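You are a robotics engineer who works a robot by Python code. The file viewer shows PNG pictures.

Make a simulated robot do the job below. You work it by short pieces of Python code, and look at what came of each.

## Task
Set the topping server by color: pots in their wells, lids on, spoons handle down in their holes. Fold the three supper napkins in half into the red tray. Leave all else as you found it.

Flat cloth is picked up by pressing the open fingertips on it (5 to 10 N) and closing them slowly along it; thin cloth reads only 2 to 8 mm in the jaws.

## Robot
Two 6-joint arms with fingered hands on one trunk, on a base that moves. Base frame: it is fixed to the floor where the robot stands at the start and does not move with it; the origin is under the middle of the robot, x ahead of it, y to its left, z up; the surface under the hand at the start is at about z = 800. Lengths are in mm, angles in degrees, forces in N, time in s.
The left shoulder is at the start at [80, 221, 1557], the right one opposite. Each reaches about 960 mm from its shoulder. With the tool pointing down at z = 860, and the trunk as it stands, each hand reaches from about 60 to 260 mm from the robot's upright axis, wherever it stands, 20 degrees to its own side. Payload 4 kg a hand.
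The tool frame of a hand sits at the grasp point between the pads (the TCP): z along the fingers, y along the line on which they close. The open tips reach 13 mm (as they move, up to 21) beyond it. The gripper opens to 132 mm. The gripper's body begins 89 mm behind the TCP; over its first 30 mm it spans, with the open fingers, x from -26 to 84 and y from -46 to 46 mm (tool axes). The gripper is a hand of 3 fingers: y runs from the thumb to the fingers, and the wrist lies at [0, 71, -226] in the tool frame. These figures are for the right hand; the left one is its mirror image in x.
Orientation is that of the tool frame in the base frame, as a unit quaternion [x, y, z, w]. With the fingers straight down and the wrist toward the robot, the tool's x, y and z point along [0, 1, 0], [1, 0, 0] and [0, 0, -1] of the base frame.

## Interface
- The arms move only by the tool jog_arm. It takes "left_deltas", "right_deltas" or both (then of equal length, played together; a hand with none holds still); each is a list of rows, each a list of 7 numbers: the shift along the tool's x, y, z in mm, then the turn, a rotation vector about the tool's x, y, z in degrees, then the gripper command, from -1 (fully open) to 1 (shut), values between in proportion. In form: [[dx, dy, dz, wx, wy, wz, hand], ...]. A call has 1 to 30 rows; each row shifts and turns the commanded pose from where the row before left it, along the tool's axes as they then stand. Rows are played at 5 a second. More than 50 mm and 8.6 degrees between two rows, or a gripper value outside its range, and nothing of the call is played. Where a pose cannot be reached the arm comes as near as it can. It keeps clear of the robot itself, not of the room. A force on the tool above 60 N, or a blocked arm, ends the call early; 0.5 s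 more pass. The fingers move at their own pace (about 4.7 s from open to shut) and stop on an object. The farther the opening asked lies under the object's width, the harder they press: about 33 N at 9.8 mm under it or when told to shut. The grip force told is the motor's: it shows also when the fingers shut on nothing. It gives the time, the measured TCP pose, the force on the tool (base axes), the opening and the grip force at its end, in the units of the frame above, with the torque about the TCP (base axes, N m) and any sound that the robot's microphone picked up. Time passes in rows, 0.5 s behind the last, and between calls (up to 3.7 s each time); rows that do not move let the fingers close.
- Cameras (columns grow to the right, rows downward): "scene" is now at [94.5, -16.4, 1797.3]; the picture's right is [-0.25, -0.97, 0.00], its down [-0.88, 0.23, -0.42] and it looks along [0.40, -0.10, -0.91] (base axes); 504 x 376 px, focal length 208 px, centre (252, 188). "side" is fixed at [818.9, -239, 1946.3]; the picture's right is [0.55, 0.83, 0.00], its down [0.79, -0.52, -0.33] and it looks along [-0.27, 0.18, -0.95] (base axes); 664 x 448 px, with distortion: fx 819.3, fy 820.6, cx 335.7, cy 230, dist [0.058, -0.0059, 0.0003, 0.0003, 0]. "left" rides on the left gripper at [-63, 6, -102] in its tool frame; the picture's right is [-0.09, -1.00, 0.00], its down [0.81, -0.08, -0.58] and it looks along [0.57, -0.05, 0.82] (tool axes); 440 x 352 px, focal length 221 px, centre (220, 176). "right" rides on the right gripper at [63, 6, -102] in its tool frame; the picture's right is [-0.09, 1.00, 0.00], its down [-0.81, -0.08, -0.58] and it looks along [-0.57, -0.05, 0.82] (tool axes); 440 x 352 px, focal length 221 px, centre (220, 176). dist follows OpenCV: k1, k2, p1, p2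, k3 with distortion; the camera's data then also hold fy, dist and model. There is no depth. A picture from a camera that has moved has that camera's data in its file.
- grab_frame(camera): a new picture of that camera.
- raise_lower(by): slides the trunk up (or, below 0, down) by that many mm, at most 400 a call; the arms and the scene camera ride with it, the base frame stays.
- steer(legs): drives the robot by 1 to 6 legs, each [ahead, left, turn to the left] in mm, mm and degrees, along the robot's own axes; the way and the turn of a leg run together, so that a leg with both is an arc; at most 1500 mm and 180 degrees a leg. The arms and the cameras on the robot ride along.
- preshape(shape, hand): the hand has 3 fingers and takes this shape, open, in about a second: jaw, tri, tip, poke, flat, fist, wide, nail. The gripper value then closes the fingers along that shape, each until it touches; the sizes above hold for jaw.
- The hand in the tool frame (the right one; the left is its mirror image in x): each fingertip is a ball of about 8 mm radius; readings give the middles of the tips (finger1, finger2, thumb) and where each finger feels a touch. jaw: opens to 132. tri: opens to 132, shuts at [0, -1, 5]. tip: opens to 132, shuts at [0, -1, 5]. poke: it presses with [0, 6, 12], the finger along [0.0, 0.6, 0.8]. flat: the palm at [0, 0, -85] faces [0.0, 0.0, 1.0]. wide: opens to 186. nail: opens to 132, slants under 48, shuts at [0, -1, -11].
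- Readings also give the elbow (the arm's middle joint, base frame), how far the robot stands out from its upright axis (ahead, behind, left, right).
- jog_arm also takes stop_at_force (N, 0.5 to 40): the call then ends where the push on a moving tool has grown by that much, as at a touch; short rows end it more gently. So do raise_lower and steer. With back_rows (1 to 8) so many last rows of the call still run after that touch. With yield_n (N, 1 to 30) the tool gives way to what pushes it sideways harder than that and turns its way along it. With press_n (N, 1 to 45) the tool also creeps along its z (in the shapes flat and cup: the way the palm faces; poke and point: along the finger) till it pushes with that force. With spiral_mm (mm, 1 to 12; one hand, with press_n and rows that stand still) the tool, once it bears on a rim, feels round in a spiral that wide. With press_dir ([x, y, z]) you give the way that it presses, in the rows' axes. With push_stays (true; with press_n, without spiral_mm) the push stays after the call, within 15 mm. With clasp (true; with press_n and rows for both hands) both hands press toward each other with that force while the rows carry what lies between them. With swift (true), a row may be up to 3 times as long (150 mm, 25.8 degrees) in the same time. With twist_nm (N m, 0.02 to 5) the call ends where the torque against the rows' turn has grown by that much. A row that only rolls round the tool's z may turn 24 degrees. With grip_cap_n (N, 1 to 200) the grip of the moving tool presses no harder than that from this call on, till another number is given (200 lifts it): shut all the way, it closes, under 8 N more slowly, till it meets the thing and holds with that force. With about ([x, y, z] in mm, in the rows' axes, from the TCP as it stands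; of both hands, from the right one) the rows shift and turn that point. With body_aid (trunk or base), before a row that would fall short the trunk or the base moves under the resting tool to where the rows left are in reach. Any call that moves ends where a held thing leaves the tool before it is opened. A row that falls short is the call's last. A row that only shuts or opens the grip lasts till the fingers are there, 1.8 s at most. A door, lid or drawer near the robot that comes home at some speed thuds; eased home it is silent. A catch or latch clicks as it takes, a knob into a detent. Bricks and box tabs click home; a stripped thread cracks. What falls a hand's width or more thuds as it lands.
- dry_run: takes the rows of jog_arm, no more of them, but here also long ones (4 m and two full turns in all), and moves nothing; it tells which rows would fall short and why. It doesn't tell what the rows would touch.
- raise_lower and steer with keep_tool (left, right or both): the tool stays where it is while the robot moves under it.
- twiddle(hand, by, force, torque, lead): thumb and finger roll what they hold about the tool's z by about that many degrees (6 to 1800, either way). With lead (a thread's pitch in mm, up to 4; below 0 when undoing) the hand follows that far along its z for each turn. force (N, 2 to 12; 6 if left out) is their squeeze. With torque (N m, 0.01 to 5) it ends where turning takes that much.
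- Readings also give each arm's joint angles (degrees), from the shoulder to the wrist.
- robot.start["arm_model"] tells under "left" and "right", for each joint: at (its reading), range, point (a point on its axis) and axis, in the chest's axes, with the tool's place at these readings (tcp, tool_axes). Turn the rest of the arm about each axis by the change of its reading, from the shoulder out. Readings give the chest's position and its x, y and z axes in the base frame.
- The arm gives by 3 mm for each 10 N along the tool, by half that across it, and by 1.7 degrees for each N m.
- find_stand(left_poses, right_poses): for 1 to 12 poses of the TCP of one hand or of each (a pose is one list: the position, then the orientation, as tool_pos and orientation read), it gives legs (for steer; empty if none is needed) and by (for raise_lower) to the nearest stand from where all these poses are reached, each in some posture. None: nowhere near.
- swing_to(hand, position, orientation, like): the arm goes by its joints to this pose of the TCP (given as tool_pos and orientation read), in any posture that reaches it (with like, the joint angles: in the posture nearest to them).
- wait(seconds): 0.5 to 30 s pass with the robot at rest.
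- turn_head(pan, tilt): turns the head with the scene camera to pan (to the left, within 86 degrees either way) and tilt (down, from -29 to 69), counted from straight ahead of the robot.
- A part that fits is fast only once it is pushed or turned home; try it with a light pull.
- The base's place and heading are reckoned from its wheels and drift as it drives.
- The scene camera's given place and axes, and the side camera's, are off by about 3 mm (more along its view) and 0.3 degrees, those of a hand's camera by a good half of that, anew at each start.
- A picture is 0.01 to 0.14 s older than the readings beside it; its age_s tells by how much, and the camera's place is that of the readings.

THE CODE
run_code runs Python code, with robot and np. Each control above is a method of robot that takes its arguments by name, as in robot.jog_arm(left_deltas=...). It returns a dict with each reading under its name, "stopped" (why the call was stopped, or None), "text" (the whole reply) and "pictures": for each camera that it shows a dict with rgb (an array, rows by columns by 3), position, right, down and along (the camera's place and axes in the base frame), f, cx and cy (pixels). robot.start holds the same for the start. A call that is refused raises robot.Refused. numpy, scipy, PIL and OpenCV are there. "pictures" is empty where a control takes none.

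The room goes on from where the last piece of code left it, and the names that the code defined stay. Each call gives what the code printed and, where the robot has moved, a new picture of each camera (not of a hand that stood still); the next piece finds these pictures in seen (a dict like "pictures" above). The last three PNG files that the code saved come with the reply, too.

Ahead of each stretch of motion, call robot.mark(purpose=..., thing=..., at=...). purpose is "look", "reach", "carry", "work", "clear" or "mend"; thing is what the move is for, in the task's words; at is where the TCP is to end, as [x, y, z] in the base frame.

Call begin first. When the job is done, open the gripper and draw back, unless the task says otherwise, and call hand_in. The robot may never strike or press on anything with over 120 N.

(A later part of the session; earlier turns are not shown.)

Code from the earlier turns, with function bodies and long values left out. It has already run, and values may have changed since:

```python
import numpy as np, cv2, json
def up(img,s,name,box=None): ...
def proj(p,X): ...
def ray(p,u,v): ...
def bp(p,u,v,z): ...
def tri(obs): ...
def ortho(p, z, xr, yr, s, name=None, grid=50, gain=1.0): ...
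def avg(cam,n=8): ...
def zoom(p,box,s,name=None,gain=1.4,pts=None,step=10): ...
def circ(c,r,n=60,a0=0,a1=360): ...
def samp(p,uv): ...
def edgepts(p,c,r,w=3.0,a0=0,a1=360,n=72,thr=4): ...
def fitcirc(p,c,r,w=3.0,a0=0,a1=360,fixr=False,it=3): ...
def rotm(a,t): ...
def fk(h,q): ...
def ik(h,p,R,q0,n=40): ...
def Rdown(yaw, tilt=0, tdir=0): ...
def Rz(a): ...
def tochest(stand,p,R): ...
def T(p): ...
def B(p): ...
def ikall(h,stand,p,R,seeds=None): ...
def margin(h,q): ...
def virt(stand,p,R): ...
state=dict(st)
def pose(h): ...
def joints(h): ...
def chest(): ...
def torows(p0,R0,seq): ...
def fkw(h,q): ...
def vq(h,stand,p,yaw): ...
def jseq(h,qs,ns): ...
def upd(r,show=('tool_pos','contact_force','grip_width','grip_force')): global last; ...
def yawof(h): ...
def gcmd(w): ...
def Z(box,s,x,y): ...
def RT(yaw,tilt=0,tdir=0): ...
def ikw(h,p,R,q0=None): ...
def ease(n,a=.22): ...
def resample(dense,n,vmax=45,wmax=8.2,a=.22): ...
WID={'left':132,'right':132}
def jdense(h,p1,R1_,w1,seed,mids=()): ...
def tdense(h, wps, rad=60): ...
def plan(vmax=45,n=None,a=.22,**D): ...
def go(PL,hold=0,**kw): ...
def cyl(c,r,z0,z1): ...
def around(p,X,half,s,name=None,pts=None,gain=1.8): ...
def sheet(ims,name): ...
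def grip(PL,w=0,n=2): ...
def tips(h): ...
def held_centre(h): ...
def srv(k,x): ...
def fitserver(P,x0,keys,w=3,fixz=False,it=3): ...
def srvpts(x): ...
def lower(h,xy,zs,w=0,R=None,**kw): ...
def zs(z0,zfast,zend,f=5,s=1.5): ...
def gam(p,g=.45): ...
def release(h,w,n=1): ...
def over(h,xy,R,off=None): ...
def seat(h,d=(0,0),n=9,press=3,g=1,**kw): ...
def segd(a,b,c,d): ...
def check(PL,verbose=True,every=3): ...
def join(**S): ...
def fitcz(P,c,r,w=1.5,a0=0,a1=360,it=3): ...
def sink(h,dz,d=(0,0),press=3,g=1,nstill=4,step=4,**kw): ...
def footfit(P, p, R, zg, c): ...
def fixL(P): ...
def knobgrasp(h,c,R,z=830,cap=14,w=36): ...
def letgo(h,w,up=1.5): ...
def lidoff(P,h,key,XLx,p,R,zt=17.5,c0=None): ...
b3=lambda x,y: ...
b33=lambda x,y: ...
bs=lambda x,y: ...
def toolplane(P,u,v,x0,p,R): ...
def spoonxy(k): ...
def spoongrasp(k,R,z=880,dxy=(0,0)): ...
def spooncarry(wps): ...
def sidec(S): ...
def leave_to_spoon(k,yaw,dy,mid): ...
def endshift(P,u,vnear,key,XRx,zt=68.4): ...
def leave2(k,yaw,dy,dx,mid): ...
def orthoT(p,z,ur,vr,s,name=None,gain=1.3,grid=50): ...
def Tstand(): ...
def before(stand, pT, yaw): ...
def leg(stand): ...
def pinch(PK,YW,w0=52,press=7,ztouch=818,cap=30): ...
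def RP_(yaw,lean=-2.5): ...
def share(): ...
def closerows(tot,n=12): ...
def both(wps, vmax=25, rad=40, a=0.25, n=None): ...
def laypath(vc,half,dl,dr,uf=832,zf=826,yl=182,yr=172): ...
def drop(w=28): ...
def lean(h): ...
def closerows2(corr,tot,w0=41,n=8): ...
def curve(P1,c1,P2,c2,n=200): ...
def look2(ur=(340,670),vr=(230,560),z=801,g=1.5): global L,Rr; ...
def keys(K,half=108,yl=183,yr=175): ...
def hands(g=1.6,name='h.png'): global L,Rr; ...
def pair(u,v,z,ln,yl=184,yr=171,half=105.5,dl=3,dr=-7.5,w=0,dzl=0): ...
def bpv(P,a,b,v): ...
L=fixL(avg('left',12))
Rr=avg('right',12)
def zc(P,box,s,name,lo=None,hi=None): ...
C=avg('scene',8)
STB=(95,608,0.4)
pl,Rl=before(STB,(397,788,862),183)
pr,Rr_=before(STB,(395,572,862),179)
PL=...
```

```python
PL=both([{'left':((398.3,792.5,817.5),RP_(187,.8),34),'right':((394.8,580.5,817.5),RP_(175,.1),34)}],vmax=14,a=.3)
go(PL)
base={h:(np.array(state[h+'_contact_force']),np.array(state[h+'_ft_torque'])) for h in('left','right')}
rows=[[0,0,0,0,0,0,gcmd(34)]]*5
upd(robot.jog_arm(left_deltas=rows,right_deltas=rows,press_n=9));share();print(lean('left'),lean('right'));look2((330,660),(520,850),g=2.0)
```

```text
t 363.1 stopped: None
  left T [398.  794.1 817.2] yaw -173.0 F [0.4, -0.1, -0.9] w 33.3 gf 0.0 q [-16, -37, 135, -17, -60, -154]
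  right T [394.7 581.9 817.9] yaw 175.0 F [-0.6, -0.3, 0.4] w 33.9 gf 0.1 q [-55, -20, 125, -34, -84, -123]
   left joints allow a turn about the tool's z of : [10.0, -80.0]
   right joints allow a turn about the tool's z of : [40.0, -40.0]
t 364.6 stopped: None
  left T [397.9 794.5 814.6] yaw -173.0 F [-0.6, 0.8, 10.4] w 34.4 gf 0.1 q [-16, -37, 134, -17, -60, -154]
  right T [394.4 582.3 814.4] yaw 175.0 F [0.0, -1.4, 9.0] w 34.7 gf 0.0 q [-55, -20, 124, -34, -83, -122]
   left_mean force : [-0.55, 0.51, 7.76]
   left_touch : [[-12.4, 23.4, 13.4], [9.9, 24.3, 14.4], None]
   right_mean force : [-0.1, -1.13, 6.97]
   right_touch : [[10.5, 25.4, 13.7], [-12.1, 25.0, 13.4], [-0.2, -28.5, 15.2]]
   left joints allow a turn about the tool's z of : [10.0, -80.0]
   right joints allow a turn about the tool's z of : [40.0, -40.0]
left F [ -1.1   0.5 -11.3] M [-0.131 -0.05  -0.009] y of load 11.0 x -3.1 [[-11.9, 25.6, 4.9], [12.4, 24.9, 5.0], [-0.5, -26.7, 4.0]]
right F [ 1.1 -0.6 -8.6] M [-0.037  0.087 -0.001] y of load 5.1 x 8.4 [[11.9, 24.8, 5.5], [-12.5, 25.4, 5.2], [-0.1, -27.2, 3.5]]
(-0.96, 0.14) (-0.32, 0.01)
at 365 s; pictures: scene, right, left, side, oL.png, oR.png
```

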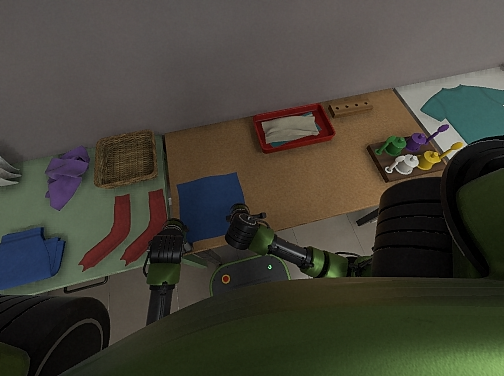

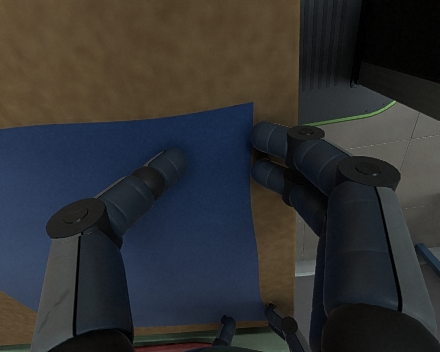

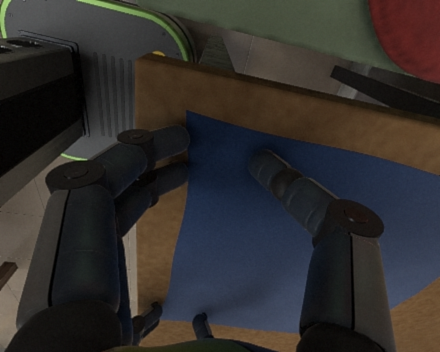

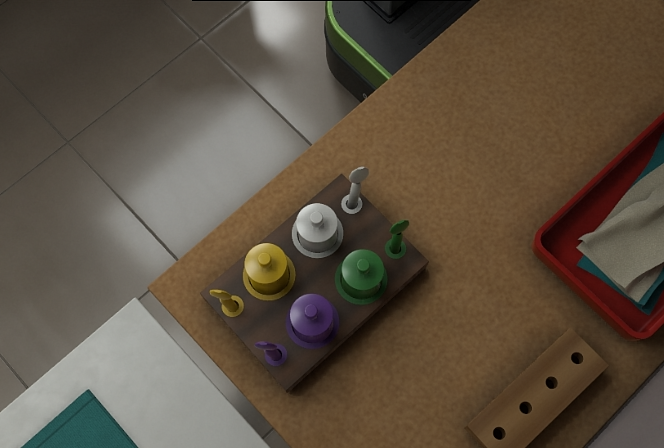

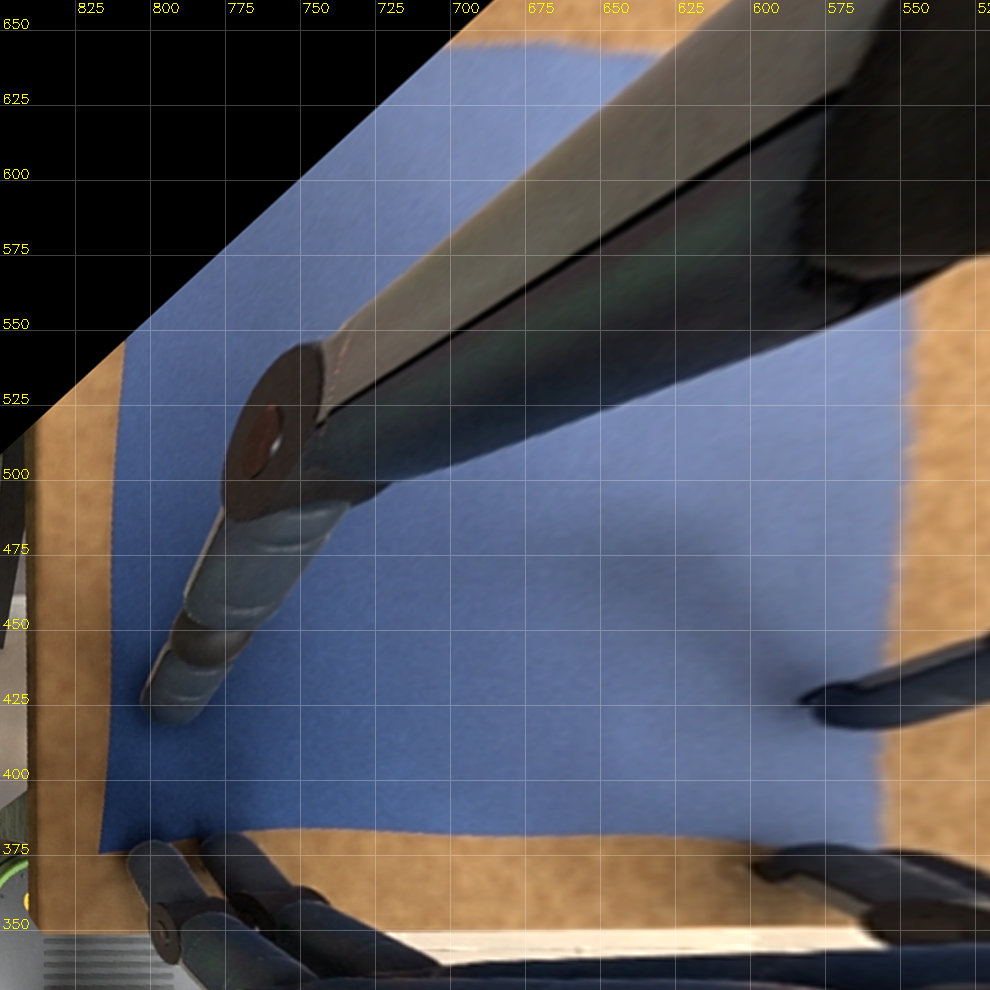

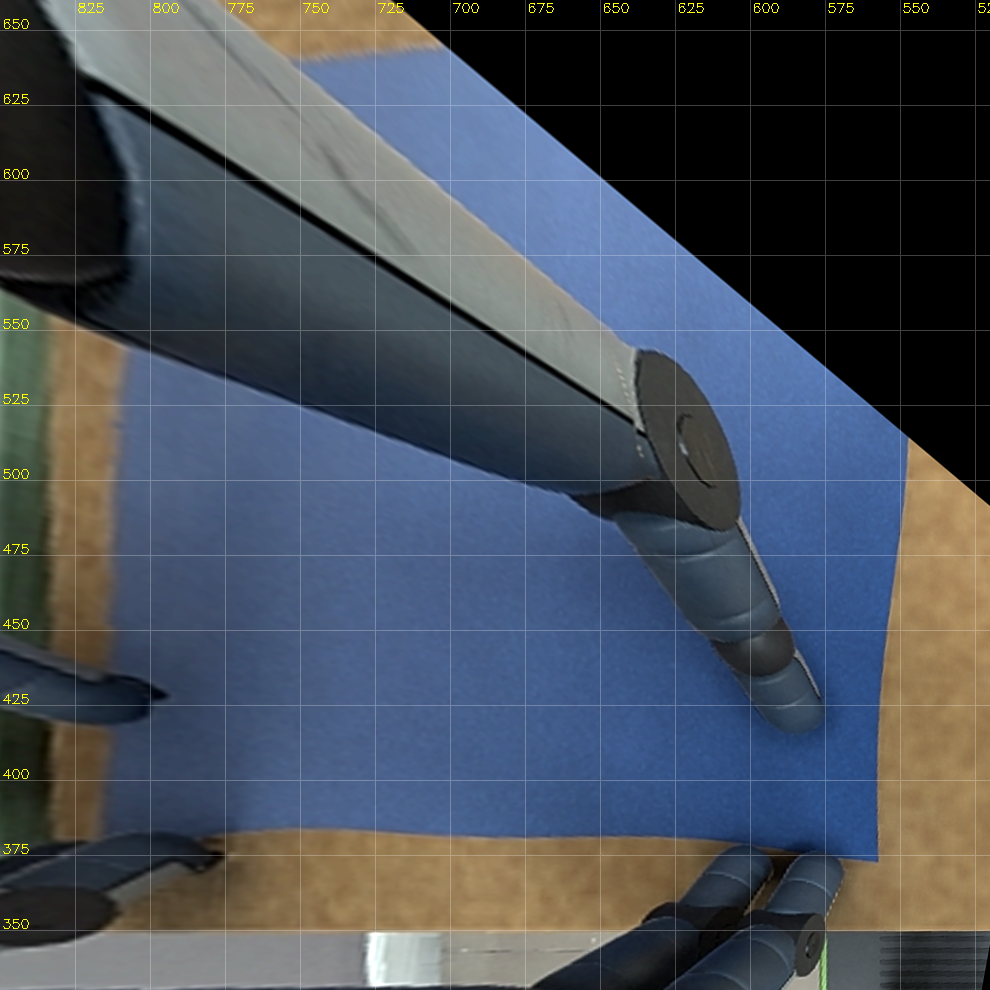

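```python
robot.mark(purpose='work',thing='blue supper napkin (pinch its edge)',at=B((398,794,815)).tolist())
upd(robot.jog_arm(left_deltas=[[0,0,0,-.4,0,0,1]]+[[0,0,0,0,0,0,1]]*8,right_deltas=[[0,0,0,-.25,0,0,1]]+[[0,0,0,0,0,0,1]]*8,press_n=9,grip_cap_n=30));WID['left']=WID['right']=0
share();hands(2.2)
```

```text
t 367.1 stopped: None
  left T [395.1 794.  816.8] yaw -172.8 F [-6.0, -2.7, 12.8] w 17.5 gf 15.8 q [-16, -37, 135, -17, -62, -154]
  right T [393.6 581.7 811.9] yaw 175.0 F [-0.6, 0.4, 0.2] w 10.4 gf 29.5 q [-55, -20, 124, -34, -83, -122]
   left_mean force : [-3.02, -0.5, 10.11]
   left_touch : [[-9.9, 9.4, 16.6], None, None]
   right_mean force : [-2.66, -0.82, 7.2]
   left joints allow a turn about the tool's z of : [10.0, -80.0]
   right joints allow a turn about the tool's z of : [40.0, -40.0]
left F [  0.6   6.9 -13.7] M [-0.427 -0.076 -0.098] y of load 24.6 x -6.1 [[-12.0, 10.6, 7.9], [11.6, 16.2, 5.9], [-0.1, -24.7, 3.7]]
right F [-0.7 -0.1  0.2] M [0.002 0.1   0.04 ] y of load 7.7 x -544.9 [[11.8, -1.7, 1.7], [-12.4, -5.3, -1.0], [-0.7, -10.3, -0.7]]
at 368 s; pictures: scene, right, left, side, h.png
```

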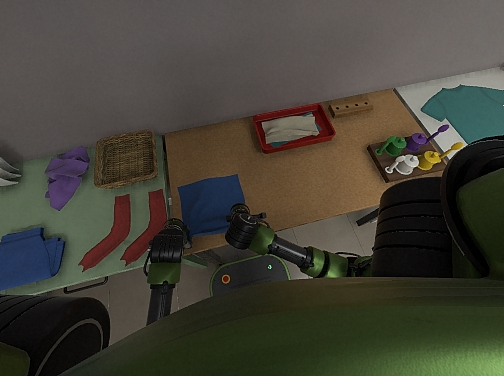

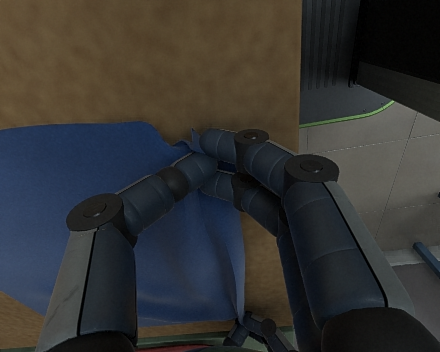

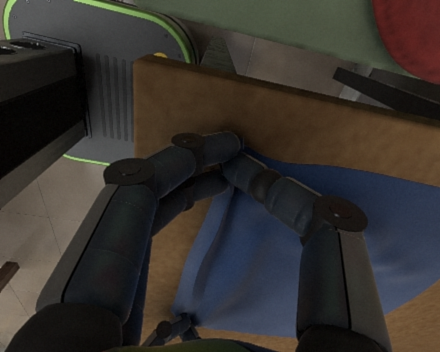

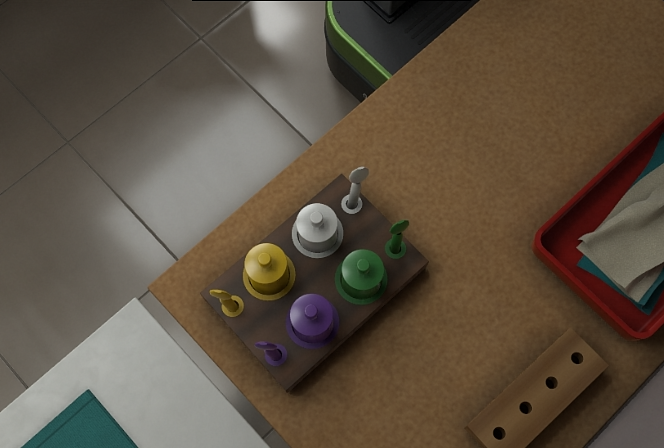

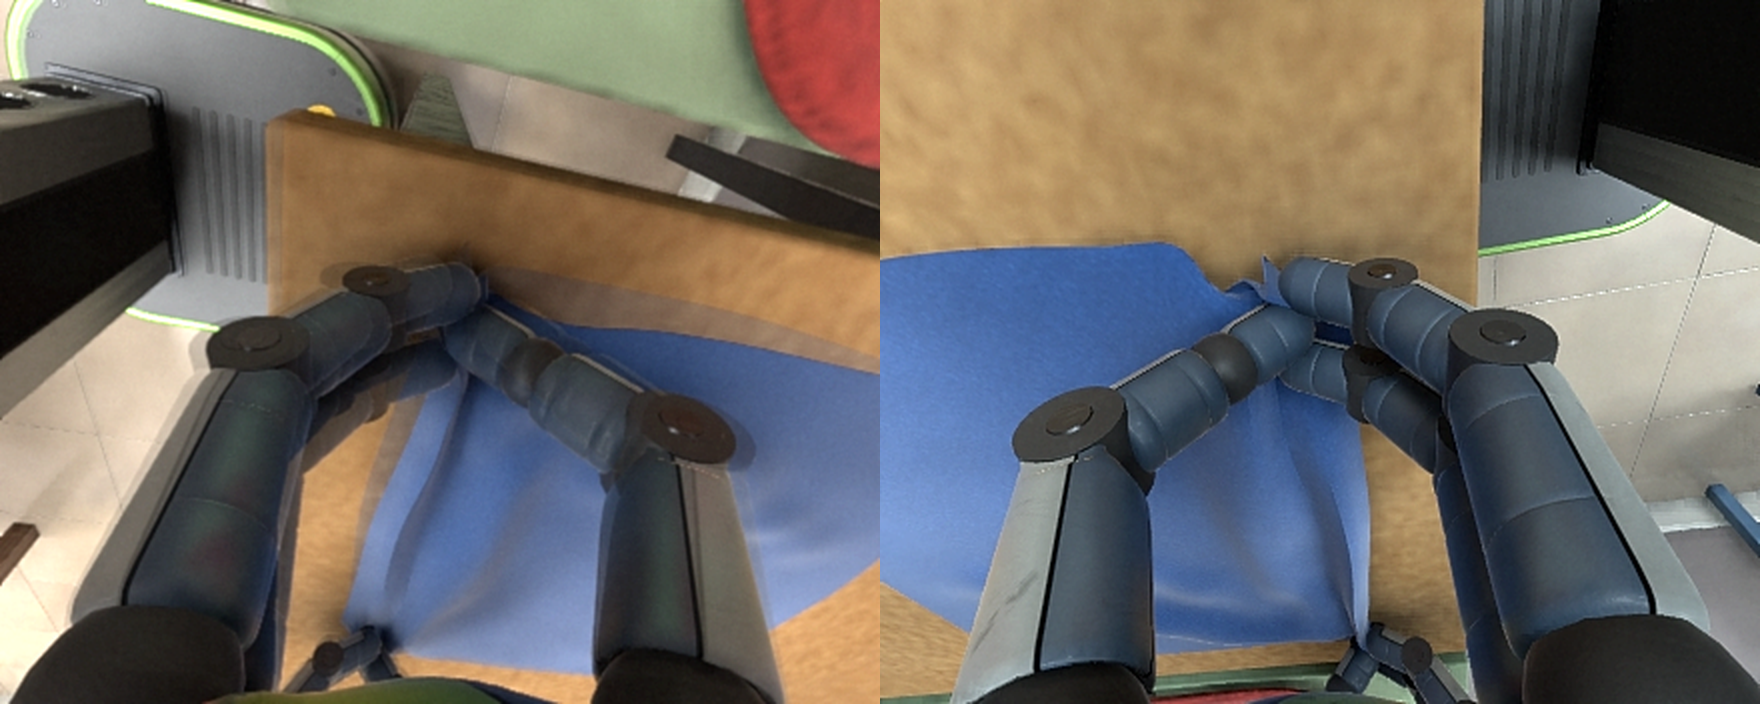

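```python
robot.mark(purpose='carry',thing='blue supper napkin',at=B((705,355,1060)).tolist())
PL=both([{'left':((399,794,835),187),'right':((396,581.5,835),175)},{'left':((412,792,866),186),'right':((414,580.5,866),175)}],vmax=11,a=.3,rad=10)
go(PL);print(state['left_fingertips'],state['right_fingertips']);hands(2.0)
```

```text
t 369.7 stopped: None
  left T [414.9 792.6 860.8] yaw -174.0 F [0.6, -0.2, -0.8] w 6.7 gf 30.1 q [-14, -33, 140, -13, -69, -160]
  right T [415.1 581.2 865.4] yaw 175.0 F [-0.8, -0.8, -1.1] w 2.7 gf 29.9 q [-51, -16, 130, -32, -90, -131]
   left joints allow a turn about the tool's z of : [0.0, -70.0]
   right joints allow a turn about the tool's z of : [40.0, -30.0]
[[-11.6, -2.8, 3.5], [12.0, -0.2, 1.4], [-1.3, -10.9, -0.5]] [[12.4, -2.1, 3.3], [-12.4, -5.5, 0.4], [-0.3, -9.0, -0.1]]
at 370 s; pictures: scene, right, left, side, h.png
```

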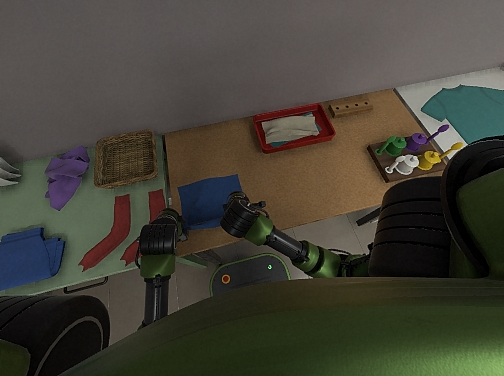

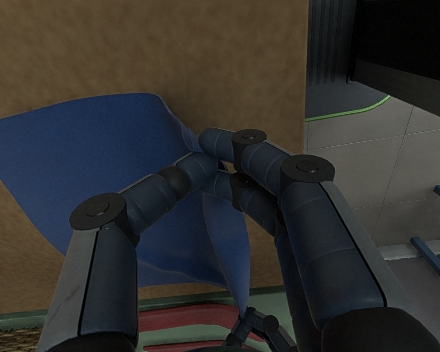

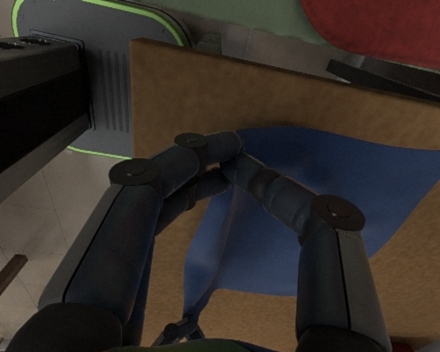

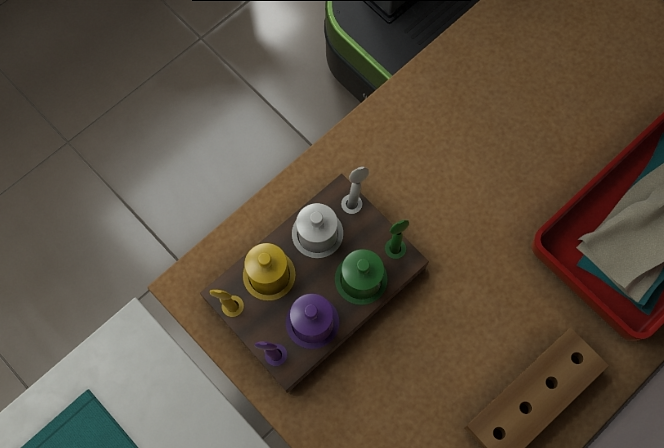

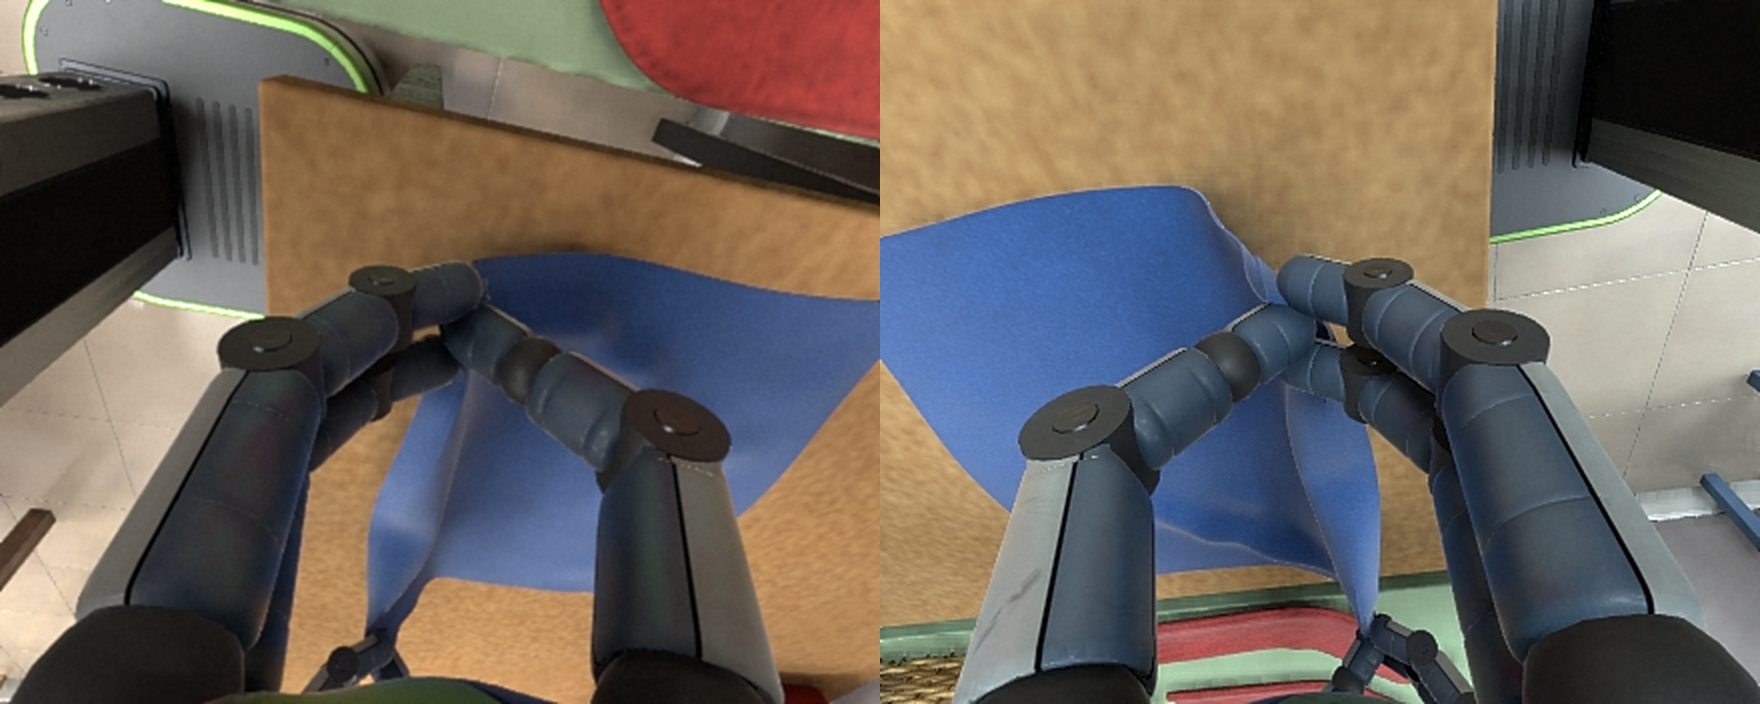

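```python
kw=dict(half=104.5,dl=0,dr=0)
PL=both([pair(492,672,945,10,186,174,**kw),pair(585,612,1035,22,185,172,**kw),pair(660,550,1078,26,184,171,**kw)],vmax=28,rad=50)
check(PL,False);go(PL);print(state['left_fingertips'],state['right_fingertips'])
if not last['stopped']:
    upd(robot.steer(legs=[leg((131,313,0))]));print(Tstand())
hands(2.0);C=avg('scene',6);zoom(C,(170,85,310,190),8,'zc.png',1.8);S=avg('side',4);zoom(S,(524,100,664,340),4,'z.png',1.8)
```

```text
left rows 17 max 28.4 2.4 margin 3.0
right rows 17 max 28.1 2.6 margin 5.8
arm-arm axis distance 172
every row is in reach
t 374.3 stopped: None
  left T [ 659.3  653.3 1078.1] yaw -175.9 F [-0.3, 0.6, -1.8] w 6.6 gf 30.8 q [-30, 14, 129, -31, -82, -160]
  right T [ 659.6  445.1 1078.7] yaw 171.2 F [-0.2, -0.3, -1.2] w 2.2 gf 30.0 q [-15, 10, 136, -22, -82, -166]
   left joints allow a turn about the tool's z of : [10.0, -70.0]
   right joints allow a turn about the tool's z of : [70.0, 0.0]
[[-11.6, -2.8, 3.5], [12.0, -0.2, 1.4], [-1.3, -10.9, -0.5]] [[11.7, -1.3, 4.0], [-12.4, -5.5, 0.4], [-0.3, -9.0, -0.1]]
t 376.6 stopped: None
  left T [ 685.6  368.3 1078.5] yaw -176.0 F [-0.2, 0.2, -0.9] w 6.4 gf 30.2 q [-30, 14, 129, -31, -82, -160]
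  right T [ 685.4  160.2 1079.4] yaw 171.2 F [0.4, -0.7, -1.4] w 2.2 gf 29.9 q [-15, 10, 136, -22, -82, -166]
[129.953168   318.51984887  -0.3       ]
at 378 s; pictures: scene, right, left, side, h.png, zc.png, z.png
```

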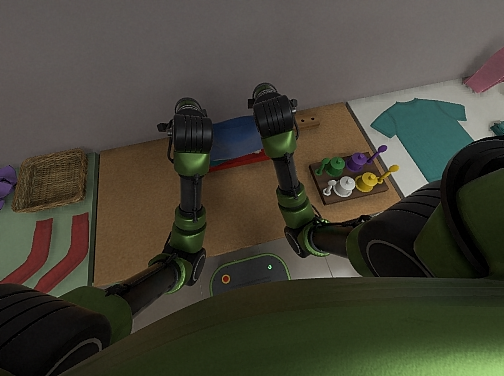

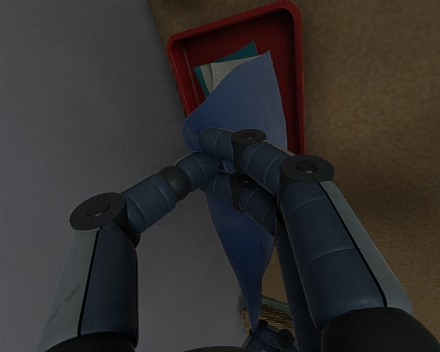

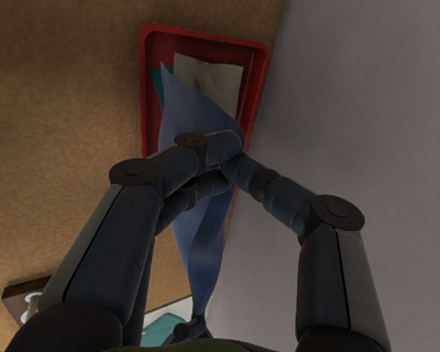

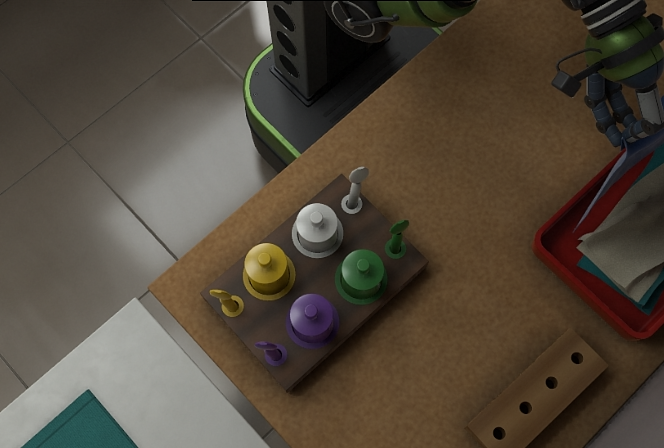

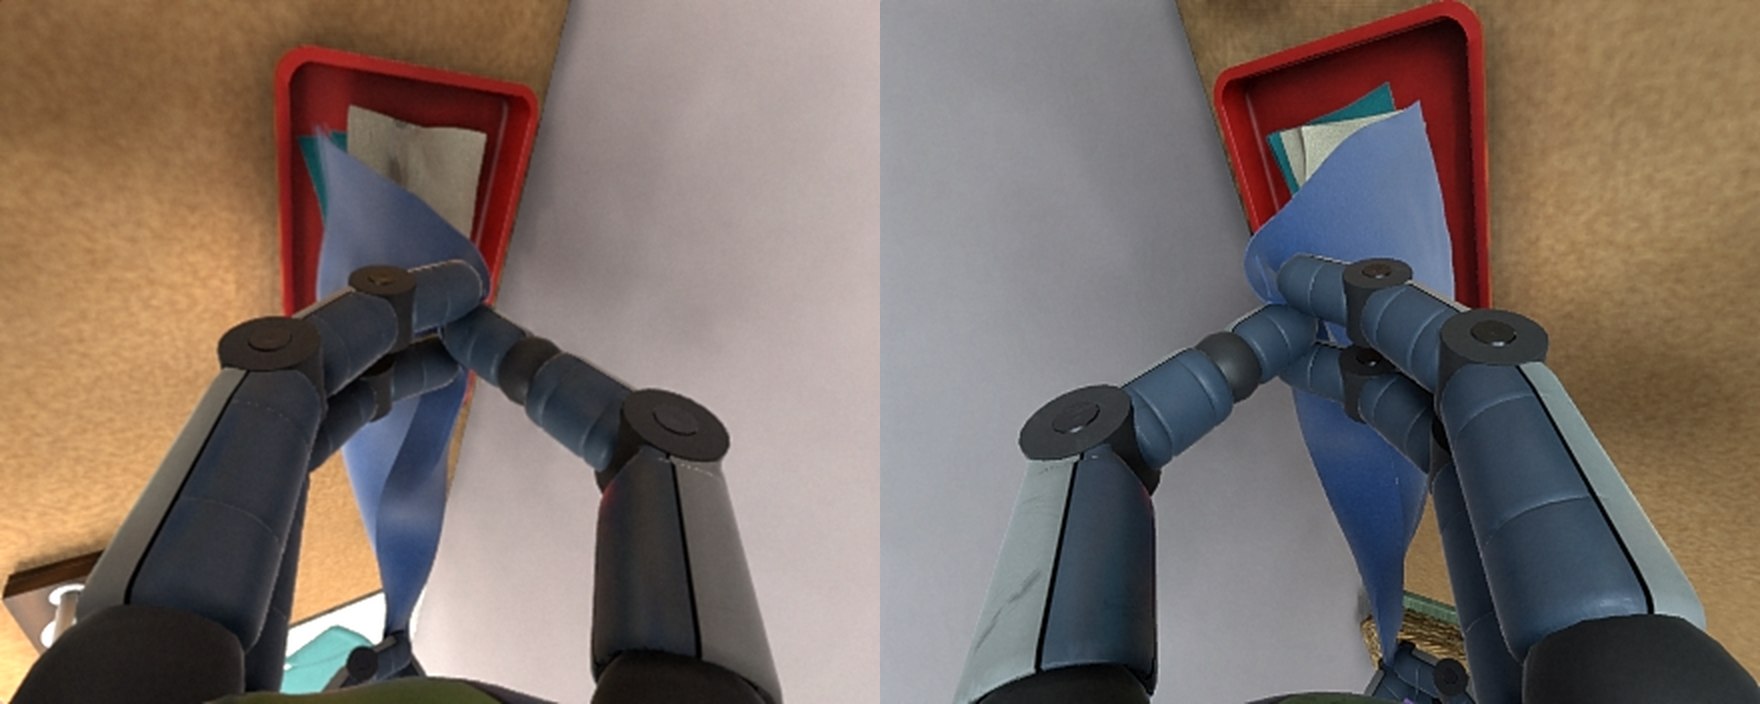

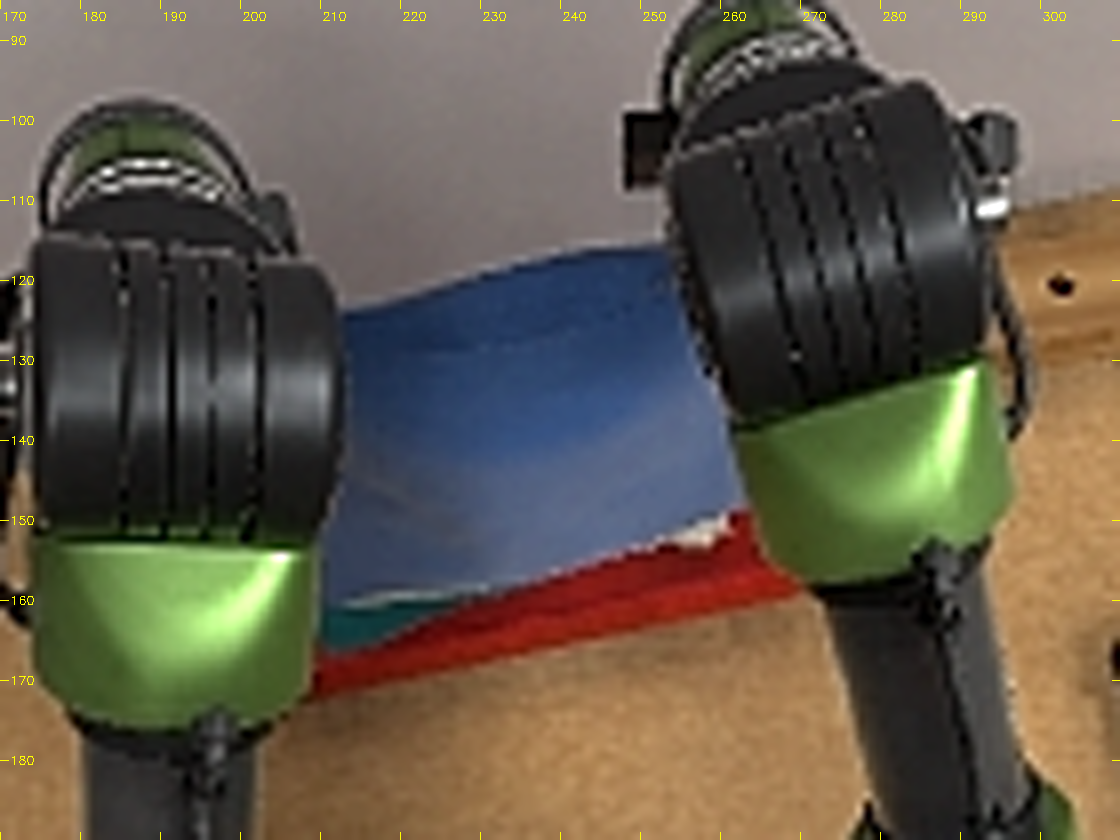

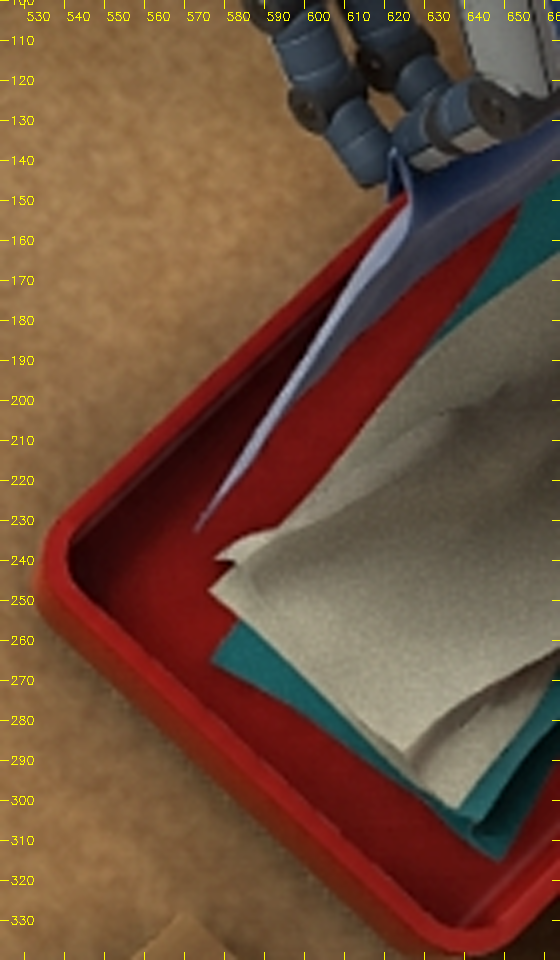

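```python
L=fixL(avg('left',6));Rr=avg('right',6);S=avg('side',4);C=avg('scene',6);Sc=sidec(S)
X,e=tri([(Rr,270,51),(Sc,572.5,233)]);print('R corner',T(X).round(1),e)
cs=[(210,160.5),(220,159.3),(230,158.2),(240,155.3),(250,152.3),(260,149.5)]
curve(C,cs,Rr,[(270,51),(275,72),(280,95),(285,120),(286.5,145),(283,190),(274,238),(266,258)]);
curve(C,cs,L,[(161,64),(164,80),(164,100),(160,125),(158,150),(163,190),(172,225),(182,252),(189,270)]);
for z in (840,855,870):print(z,T(bp(L,161,64,z)).round())
orthoT(L,841,(660,920),(60,440),2.5,'oL.png',2,grid=25);orthoT(Rr,841,(660,920),(60,440),2.5,'oR.png',2,grid=25)
```

```text
R corner [718.4 126.8 851.4] [array([ 0.4, -0.5]), array([ 0.5, -0. ])]
(210, 160.5) [724.9 355.6 839. ] 0.4
(220, 159.3) [717.4 313.4 843.9] 0.2
(230, 158.2) [711.6 271.1 844. ] 0.4
(240, 155.3) [706.2 228.1 857.8] 0.2
(250, 152.3) [709.  184.1 859.7] 0.0
(260, 149.5) [717.3 137.8 852. ] 0.0
arc 223.0
(210, 160.5) [713.  354.5 857.3] 0.0
(220, 159.3) [711.3 313.2 852.8] 0.0
(230, 158.2) [708.  271.5 849.8] 0.0
(240, 155.3) [708.  227.7 855.9] 0.5
(250, 152.3) [714.1 183.  851.6] 0.3
(260, 149.5) [723.3 135.9 843.1] 0.0
arc 221.8
840 [713. 378. 840.]
855 [709. 381. 855.]
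870 [706. 383. 870.]
at 378 s; pictures: oL.png, oR.png
```

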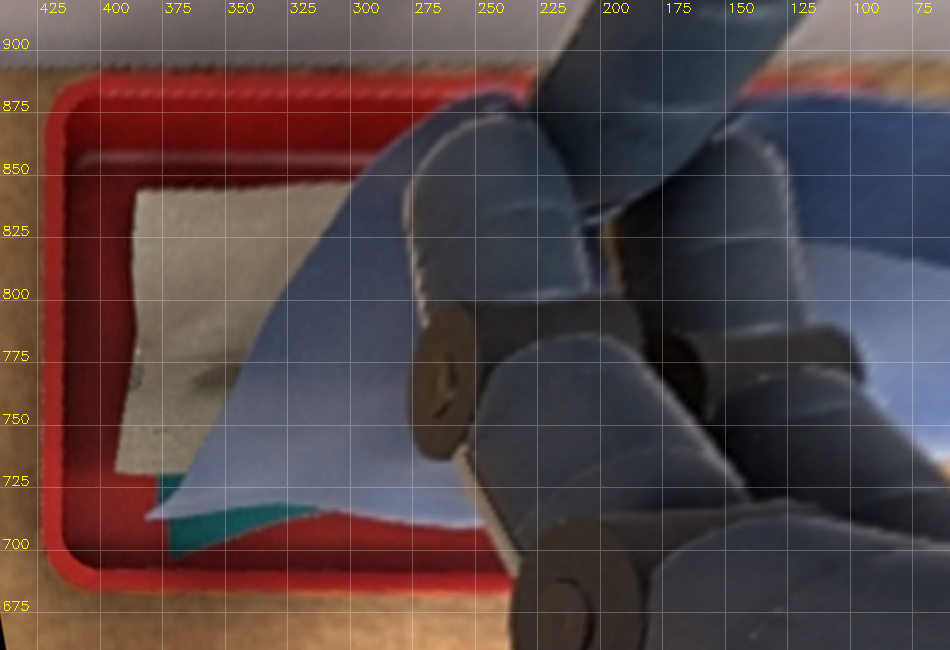

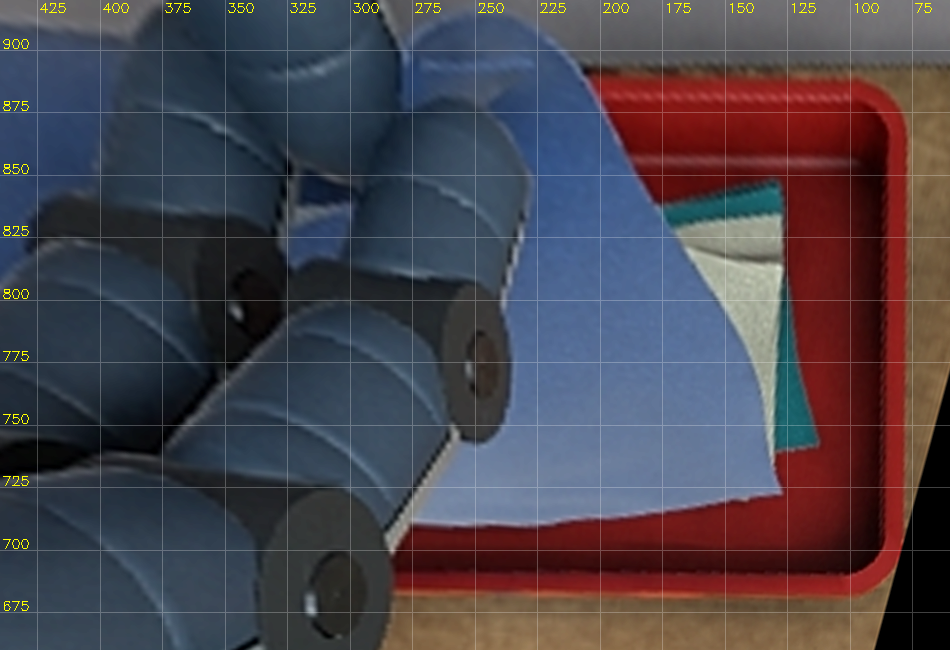

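```python
robot.mark(purpose='work',thing='blue supper napkin (fold in half in the red tray)',at=B((756,359,864)).tolist())
K=[(692,264,1036,23),(760,262,1008,19),(818,259,974,15),(847,257,946,13),(846,256,918,12),(815,255,910,7),(783,255,891,3),(760,255,868,0)]
PL=both([pair(u,v,z,ln,184,171,**kw) for u,v,z,ln in K],vmax=17,rad=13,a=.15)
check(PL,False);go(PL);look2((660,920),(70,430),z=820,g=2.0);hands(2.0)
```

```text
left rows 24 max 16.9 2.5 margin 12.3
right rows 24 max 17.0 2.6 margin 5.7
arm-arm axis distance 173
every row is in reach
t 384.2 stopped: None
  left T [760.2 358.4 868.2] yaw -176.0 F [0.8, 0.1, -1.4] w 6.4 gf 29.8 q [-21, 22, 87, -17, -72, -155]
  right T [760.6 148.7 867.3] yaw 171.0 F [0.2, 0.1, -0.3] w 2.2 gf 29.6 q [-8, 18, 93, -11, -72, -164]
   left joints allow a turn about the tool's z of : [10.0, -90.0]
   right joints allow a turn about the tool's z of : [90.0, 0.0]
at 384 s; pictures: scene, right, left, side, oL.png, oR.png, h.png
```

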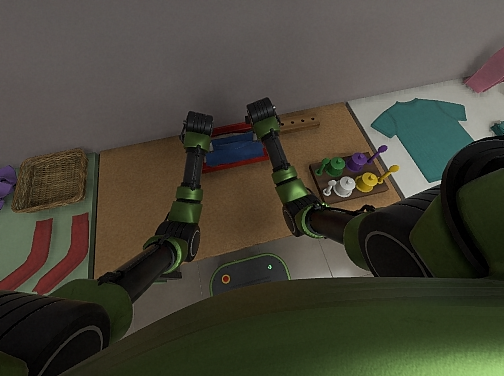

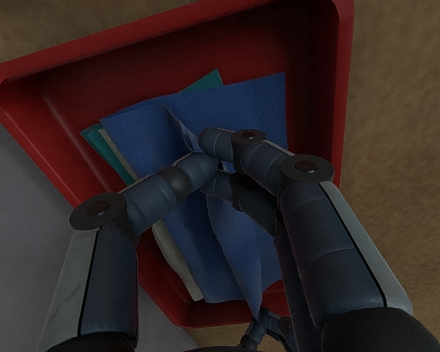

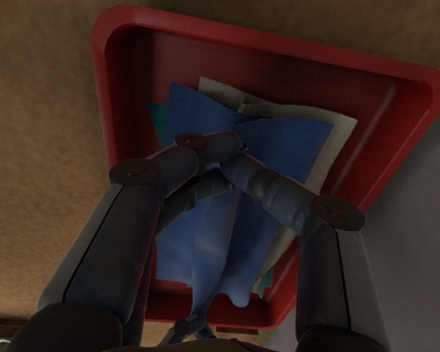

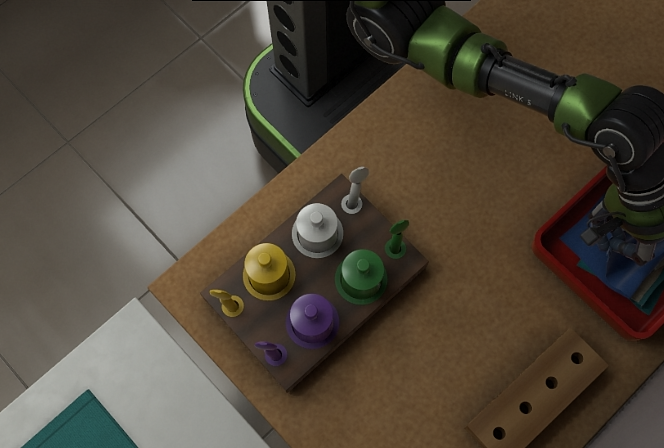

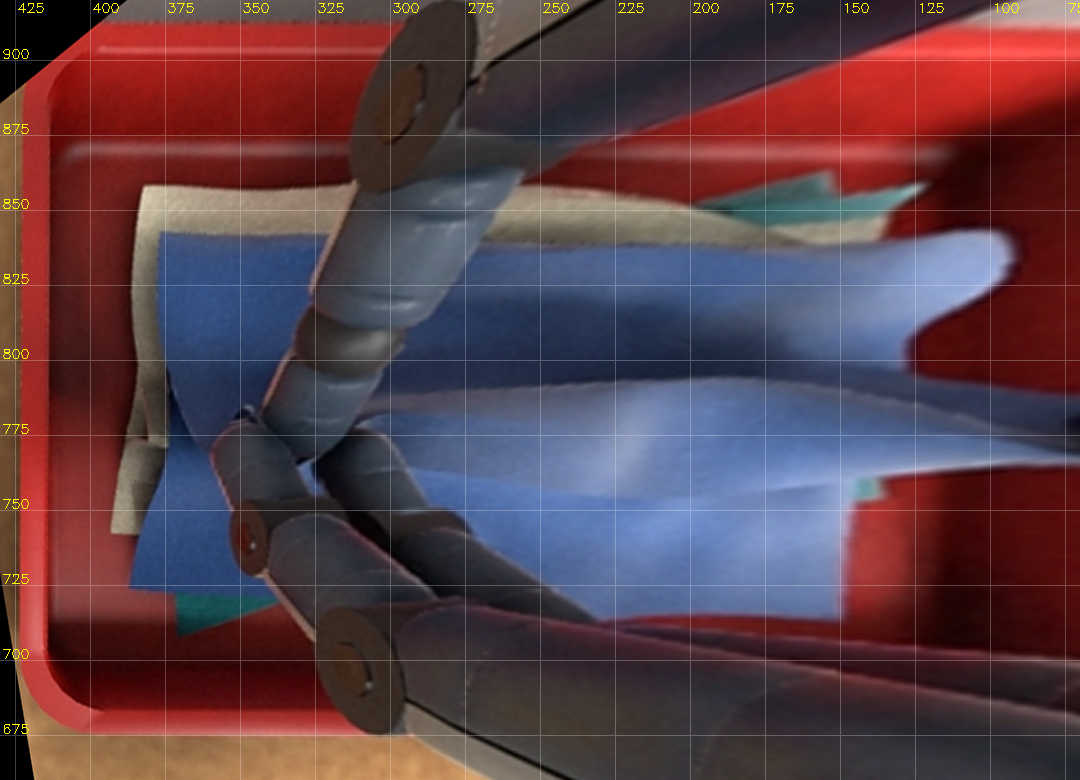

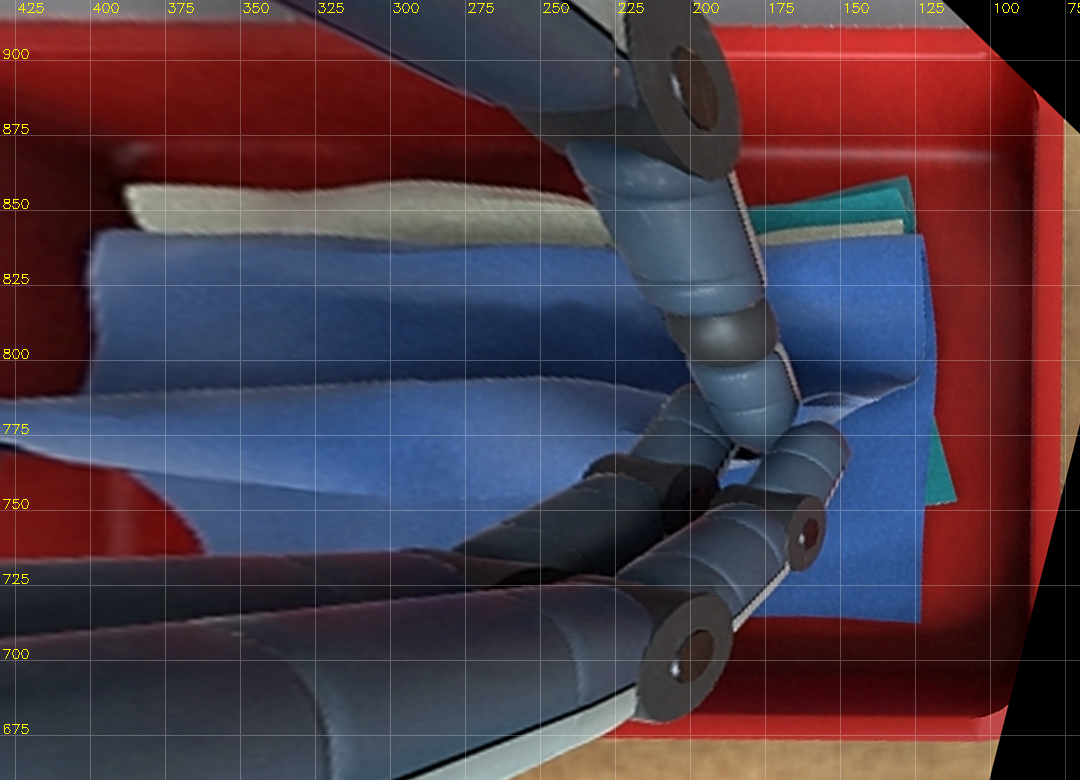

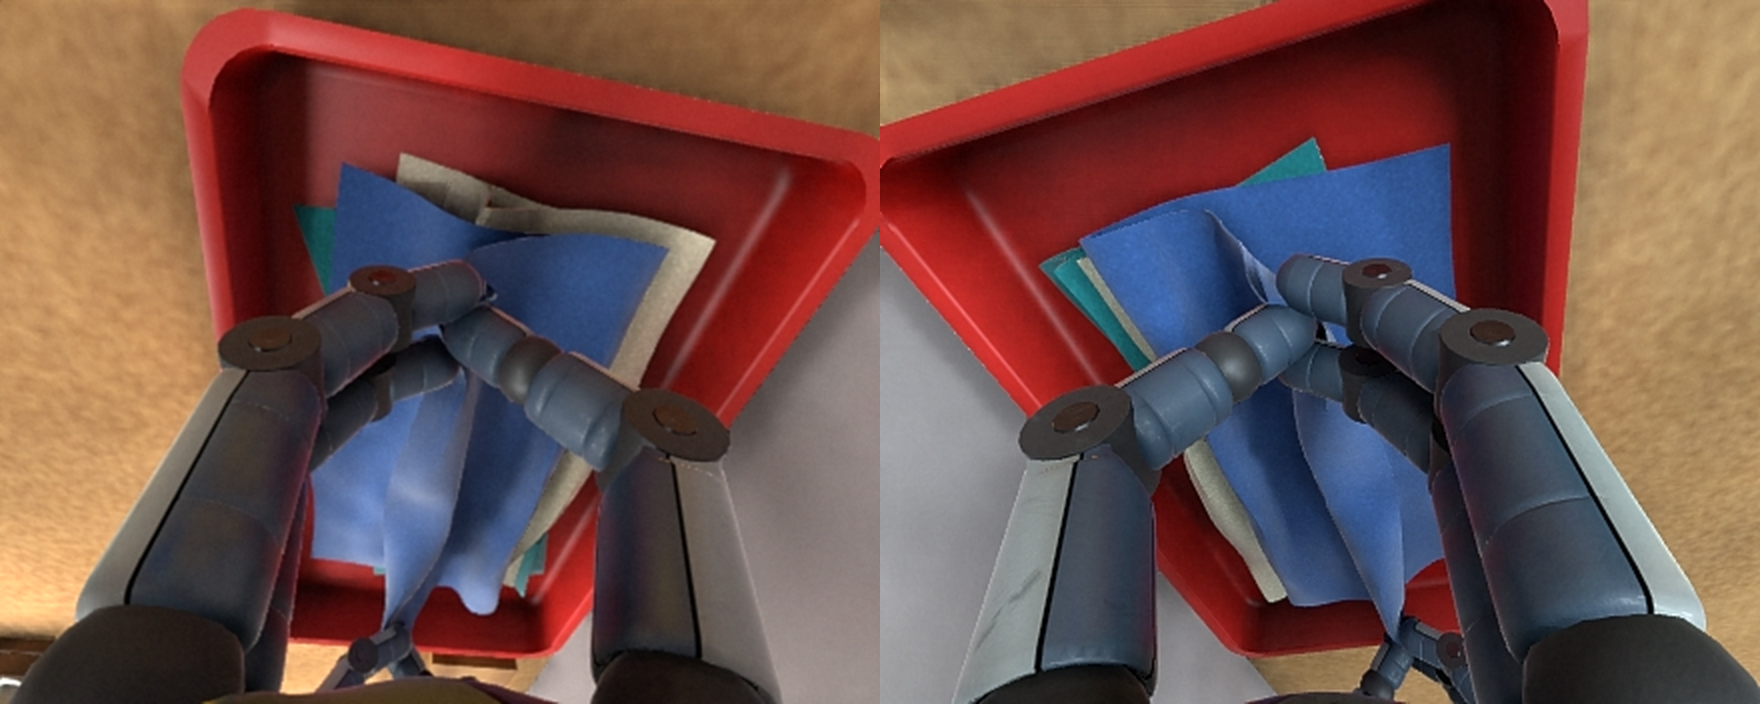

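```python
fr=[.2,.5,.8,1];seq=[(f,0,0,0) for f in fr]+[(1,-2,0,26),(1,-4,0,26),(1,-6,0,26),(1,-7,1,26),(1,-8,3,26),(1,-8,8,26),(1,-9,17,26),(1,-11,29,26),(1,-14,41,26),(1,-17,51,26),(1,-19,56,26)]
PL={}
for h,(a,b,y) in {'left':((760,358.4,868),(739,357.5,861),184),'right':((760.6,148.7,867.3),(732,148,861),171)}.items():
    a=np.array(a);b=np.array(b);PL[h]=[(B(a+(b-a)*f+[du,0,dz]),RP_(y,0),gcmd(w)) for f,du,dz,w in seq]
robot.mark(purpose='clear',thing='blue supper napkin',at=B((720,357,917)).tolist())
go(PL);look2((660,920),(70,430),z=822,g=2.2);hands(2.0)
```

```text
t 387.7 stopped: None
  left T [719.7 357.3 917.3] yaw -176.0 F [0.9, -0.3, -1.6] w 27.0 gf 0.0 q [-23, 19, 100, -17, -83, -156]
  right T [712.9 148.2 916.6] yaw 171.0 F [-0.6, -0.4, -0.8] w 26.5 gf 0.1 q [-8, 14, 108, -11, -83, -165]
   left joints allow a turn about the tool's z of : [10.0, -70.0]
   right joints allow a turn about the tool's z of : [70.0, 0.0]
at 388 s; pictures: scene, right, left, side, oL.png, oR.png, h.png
```

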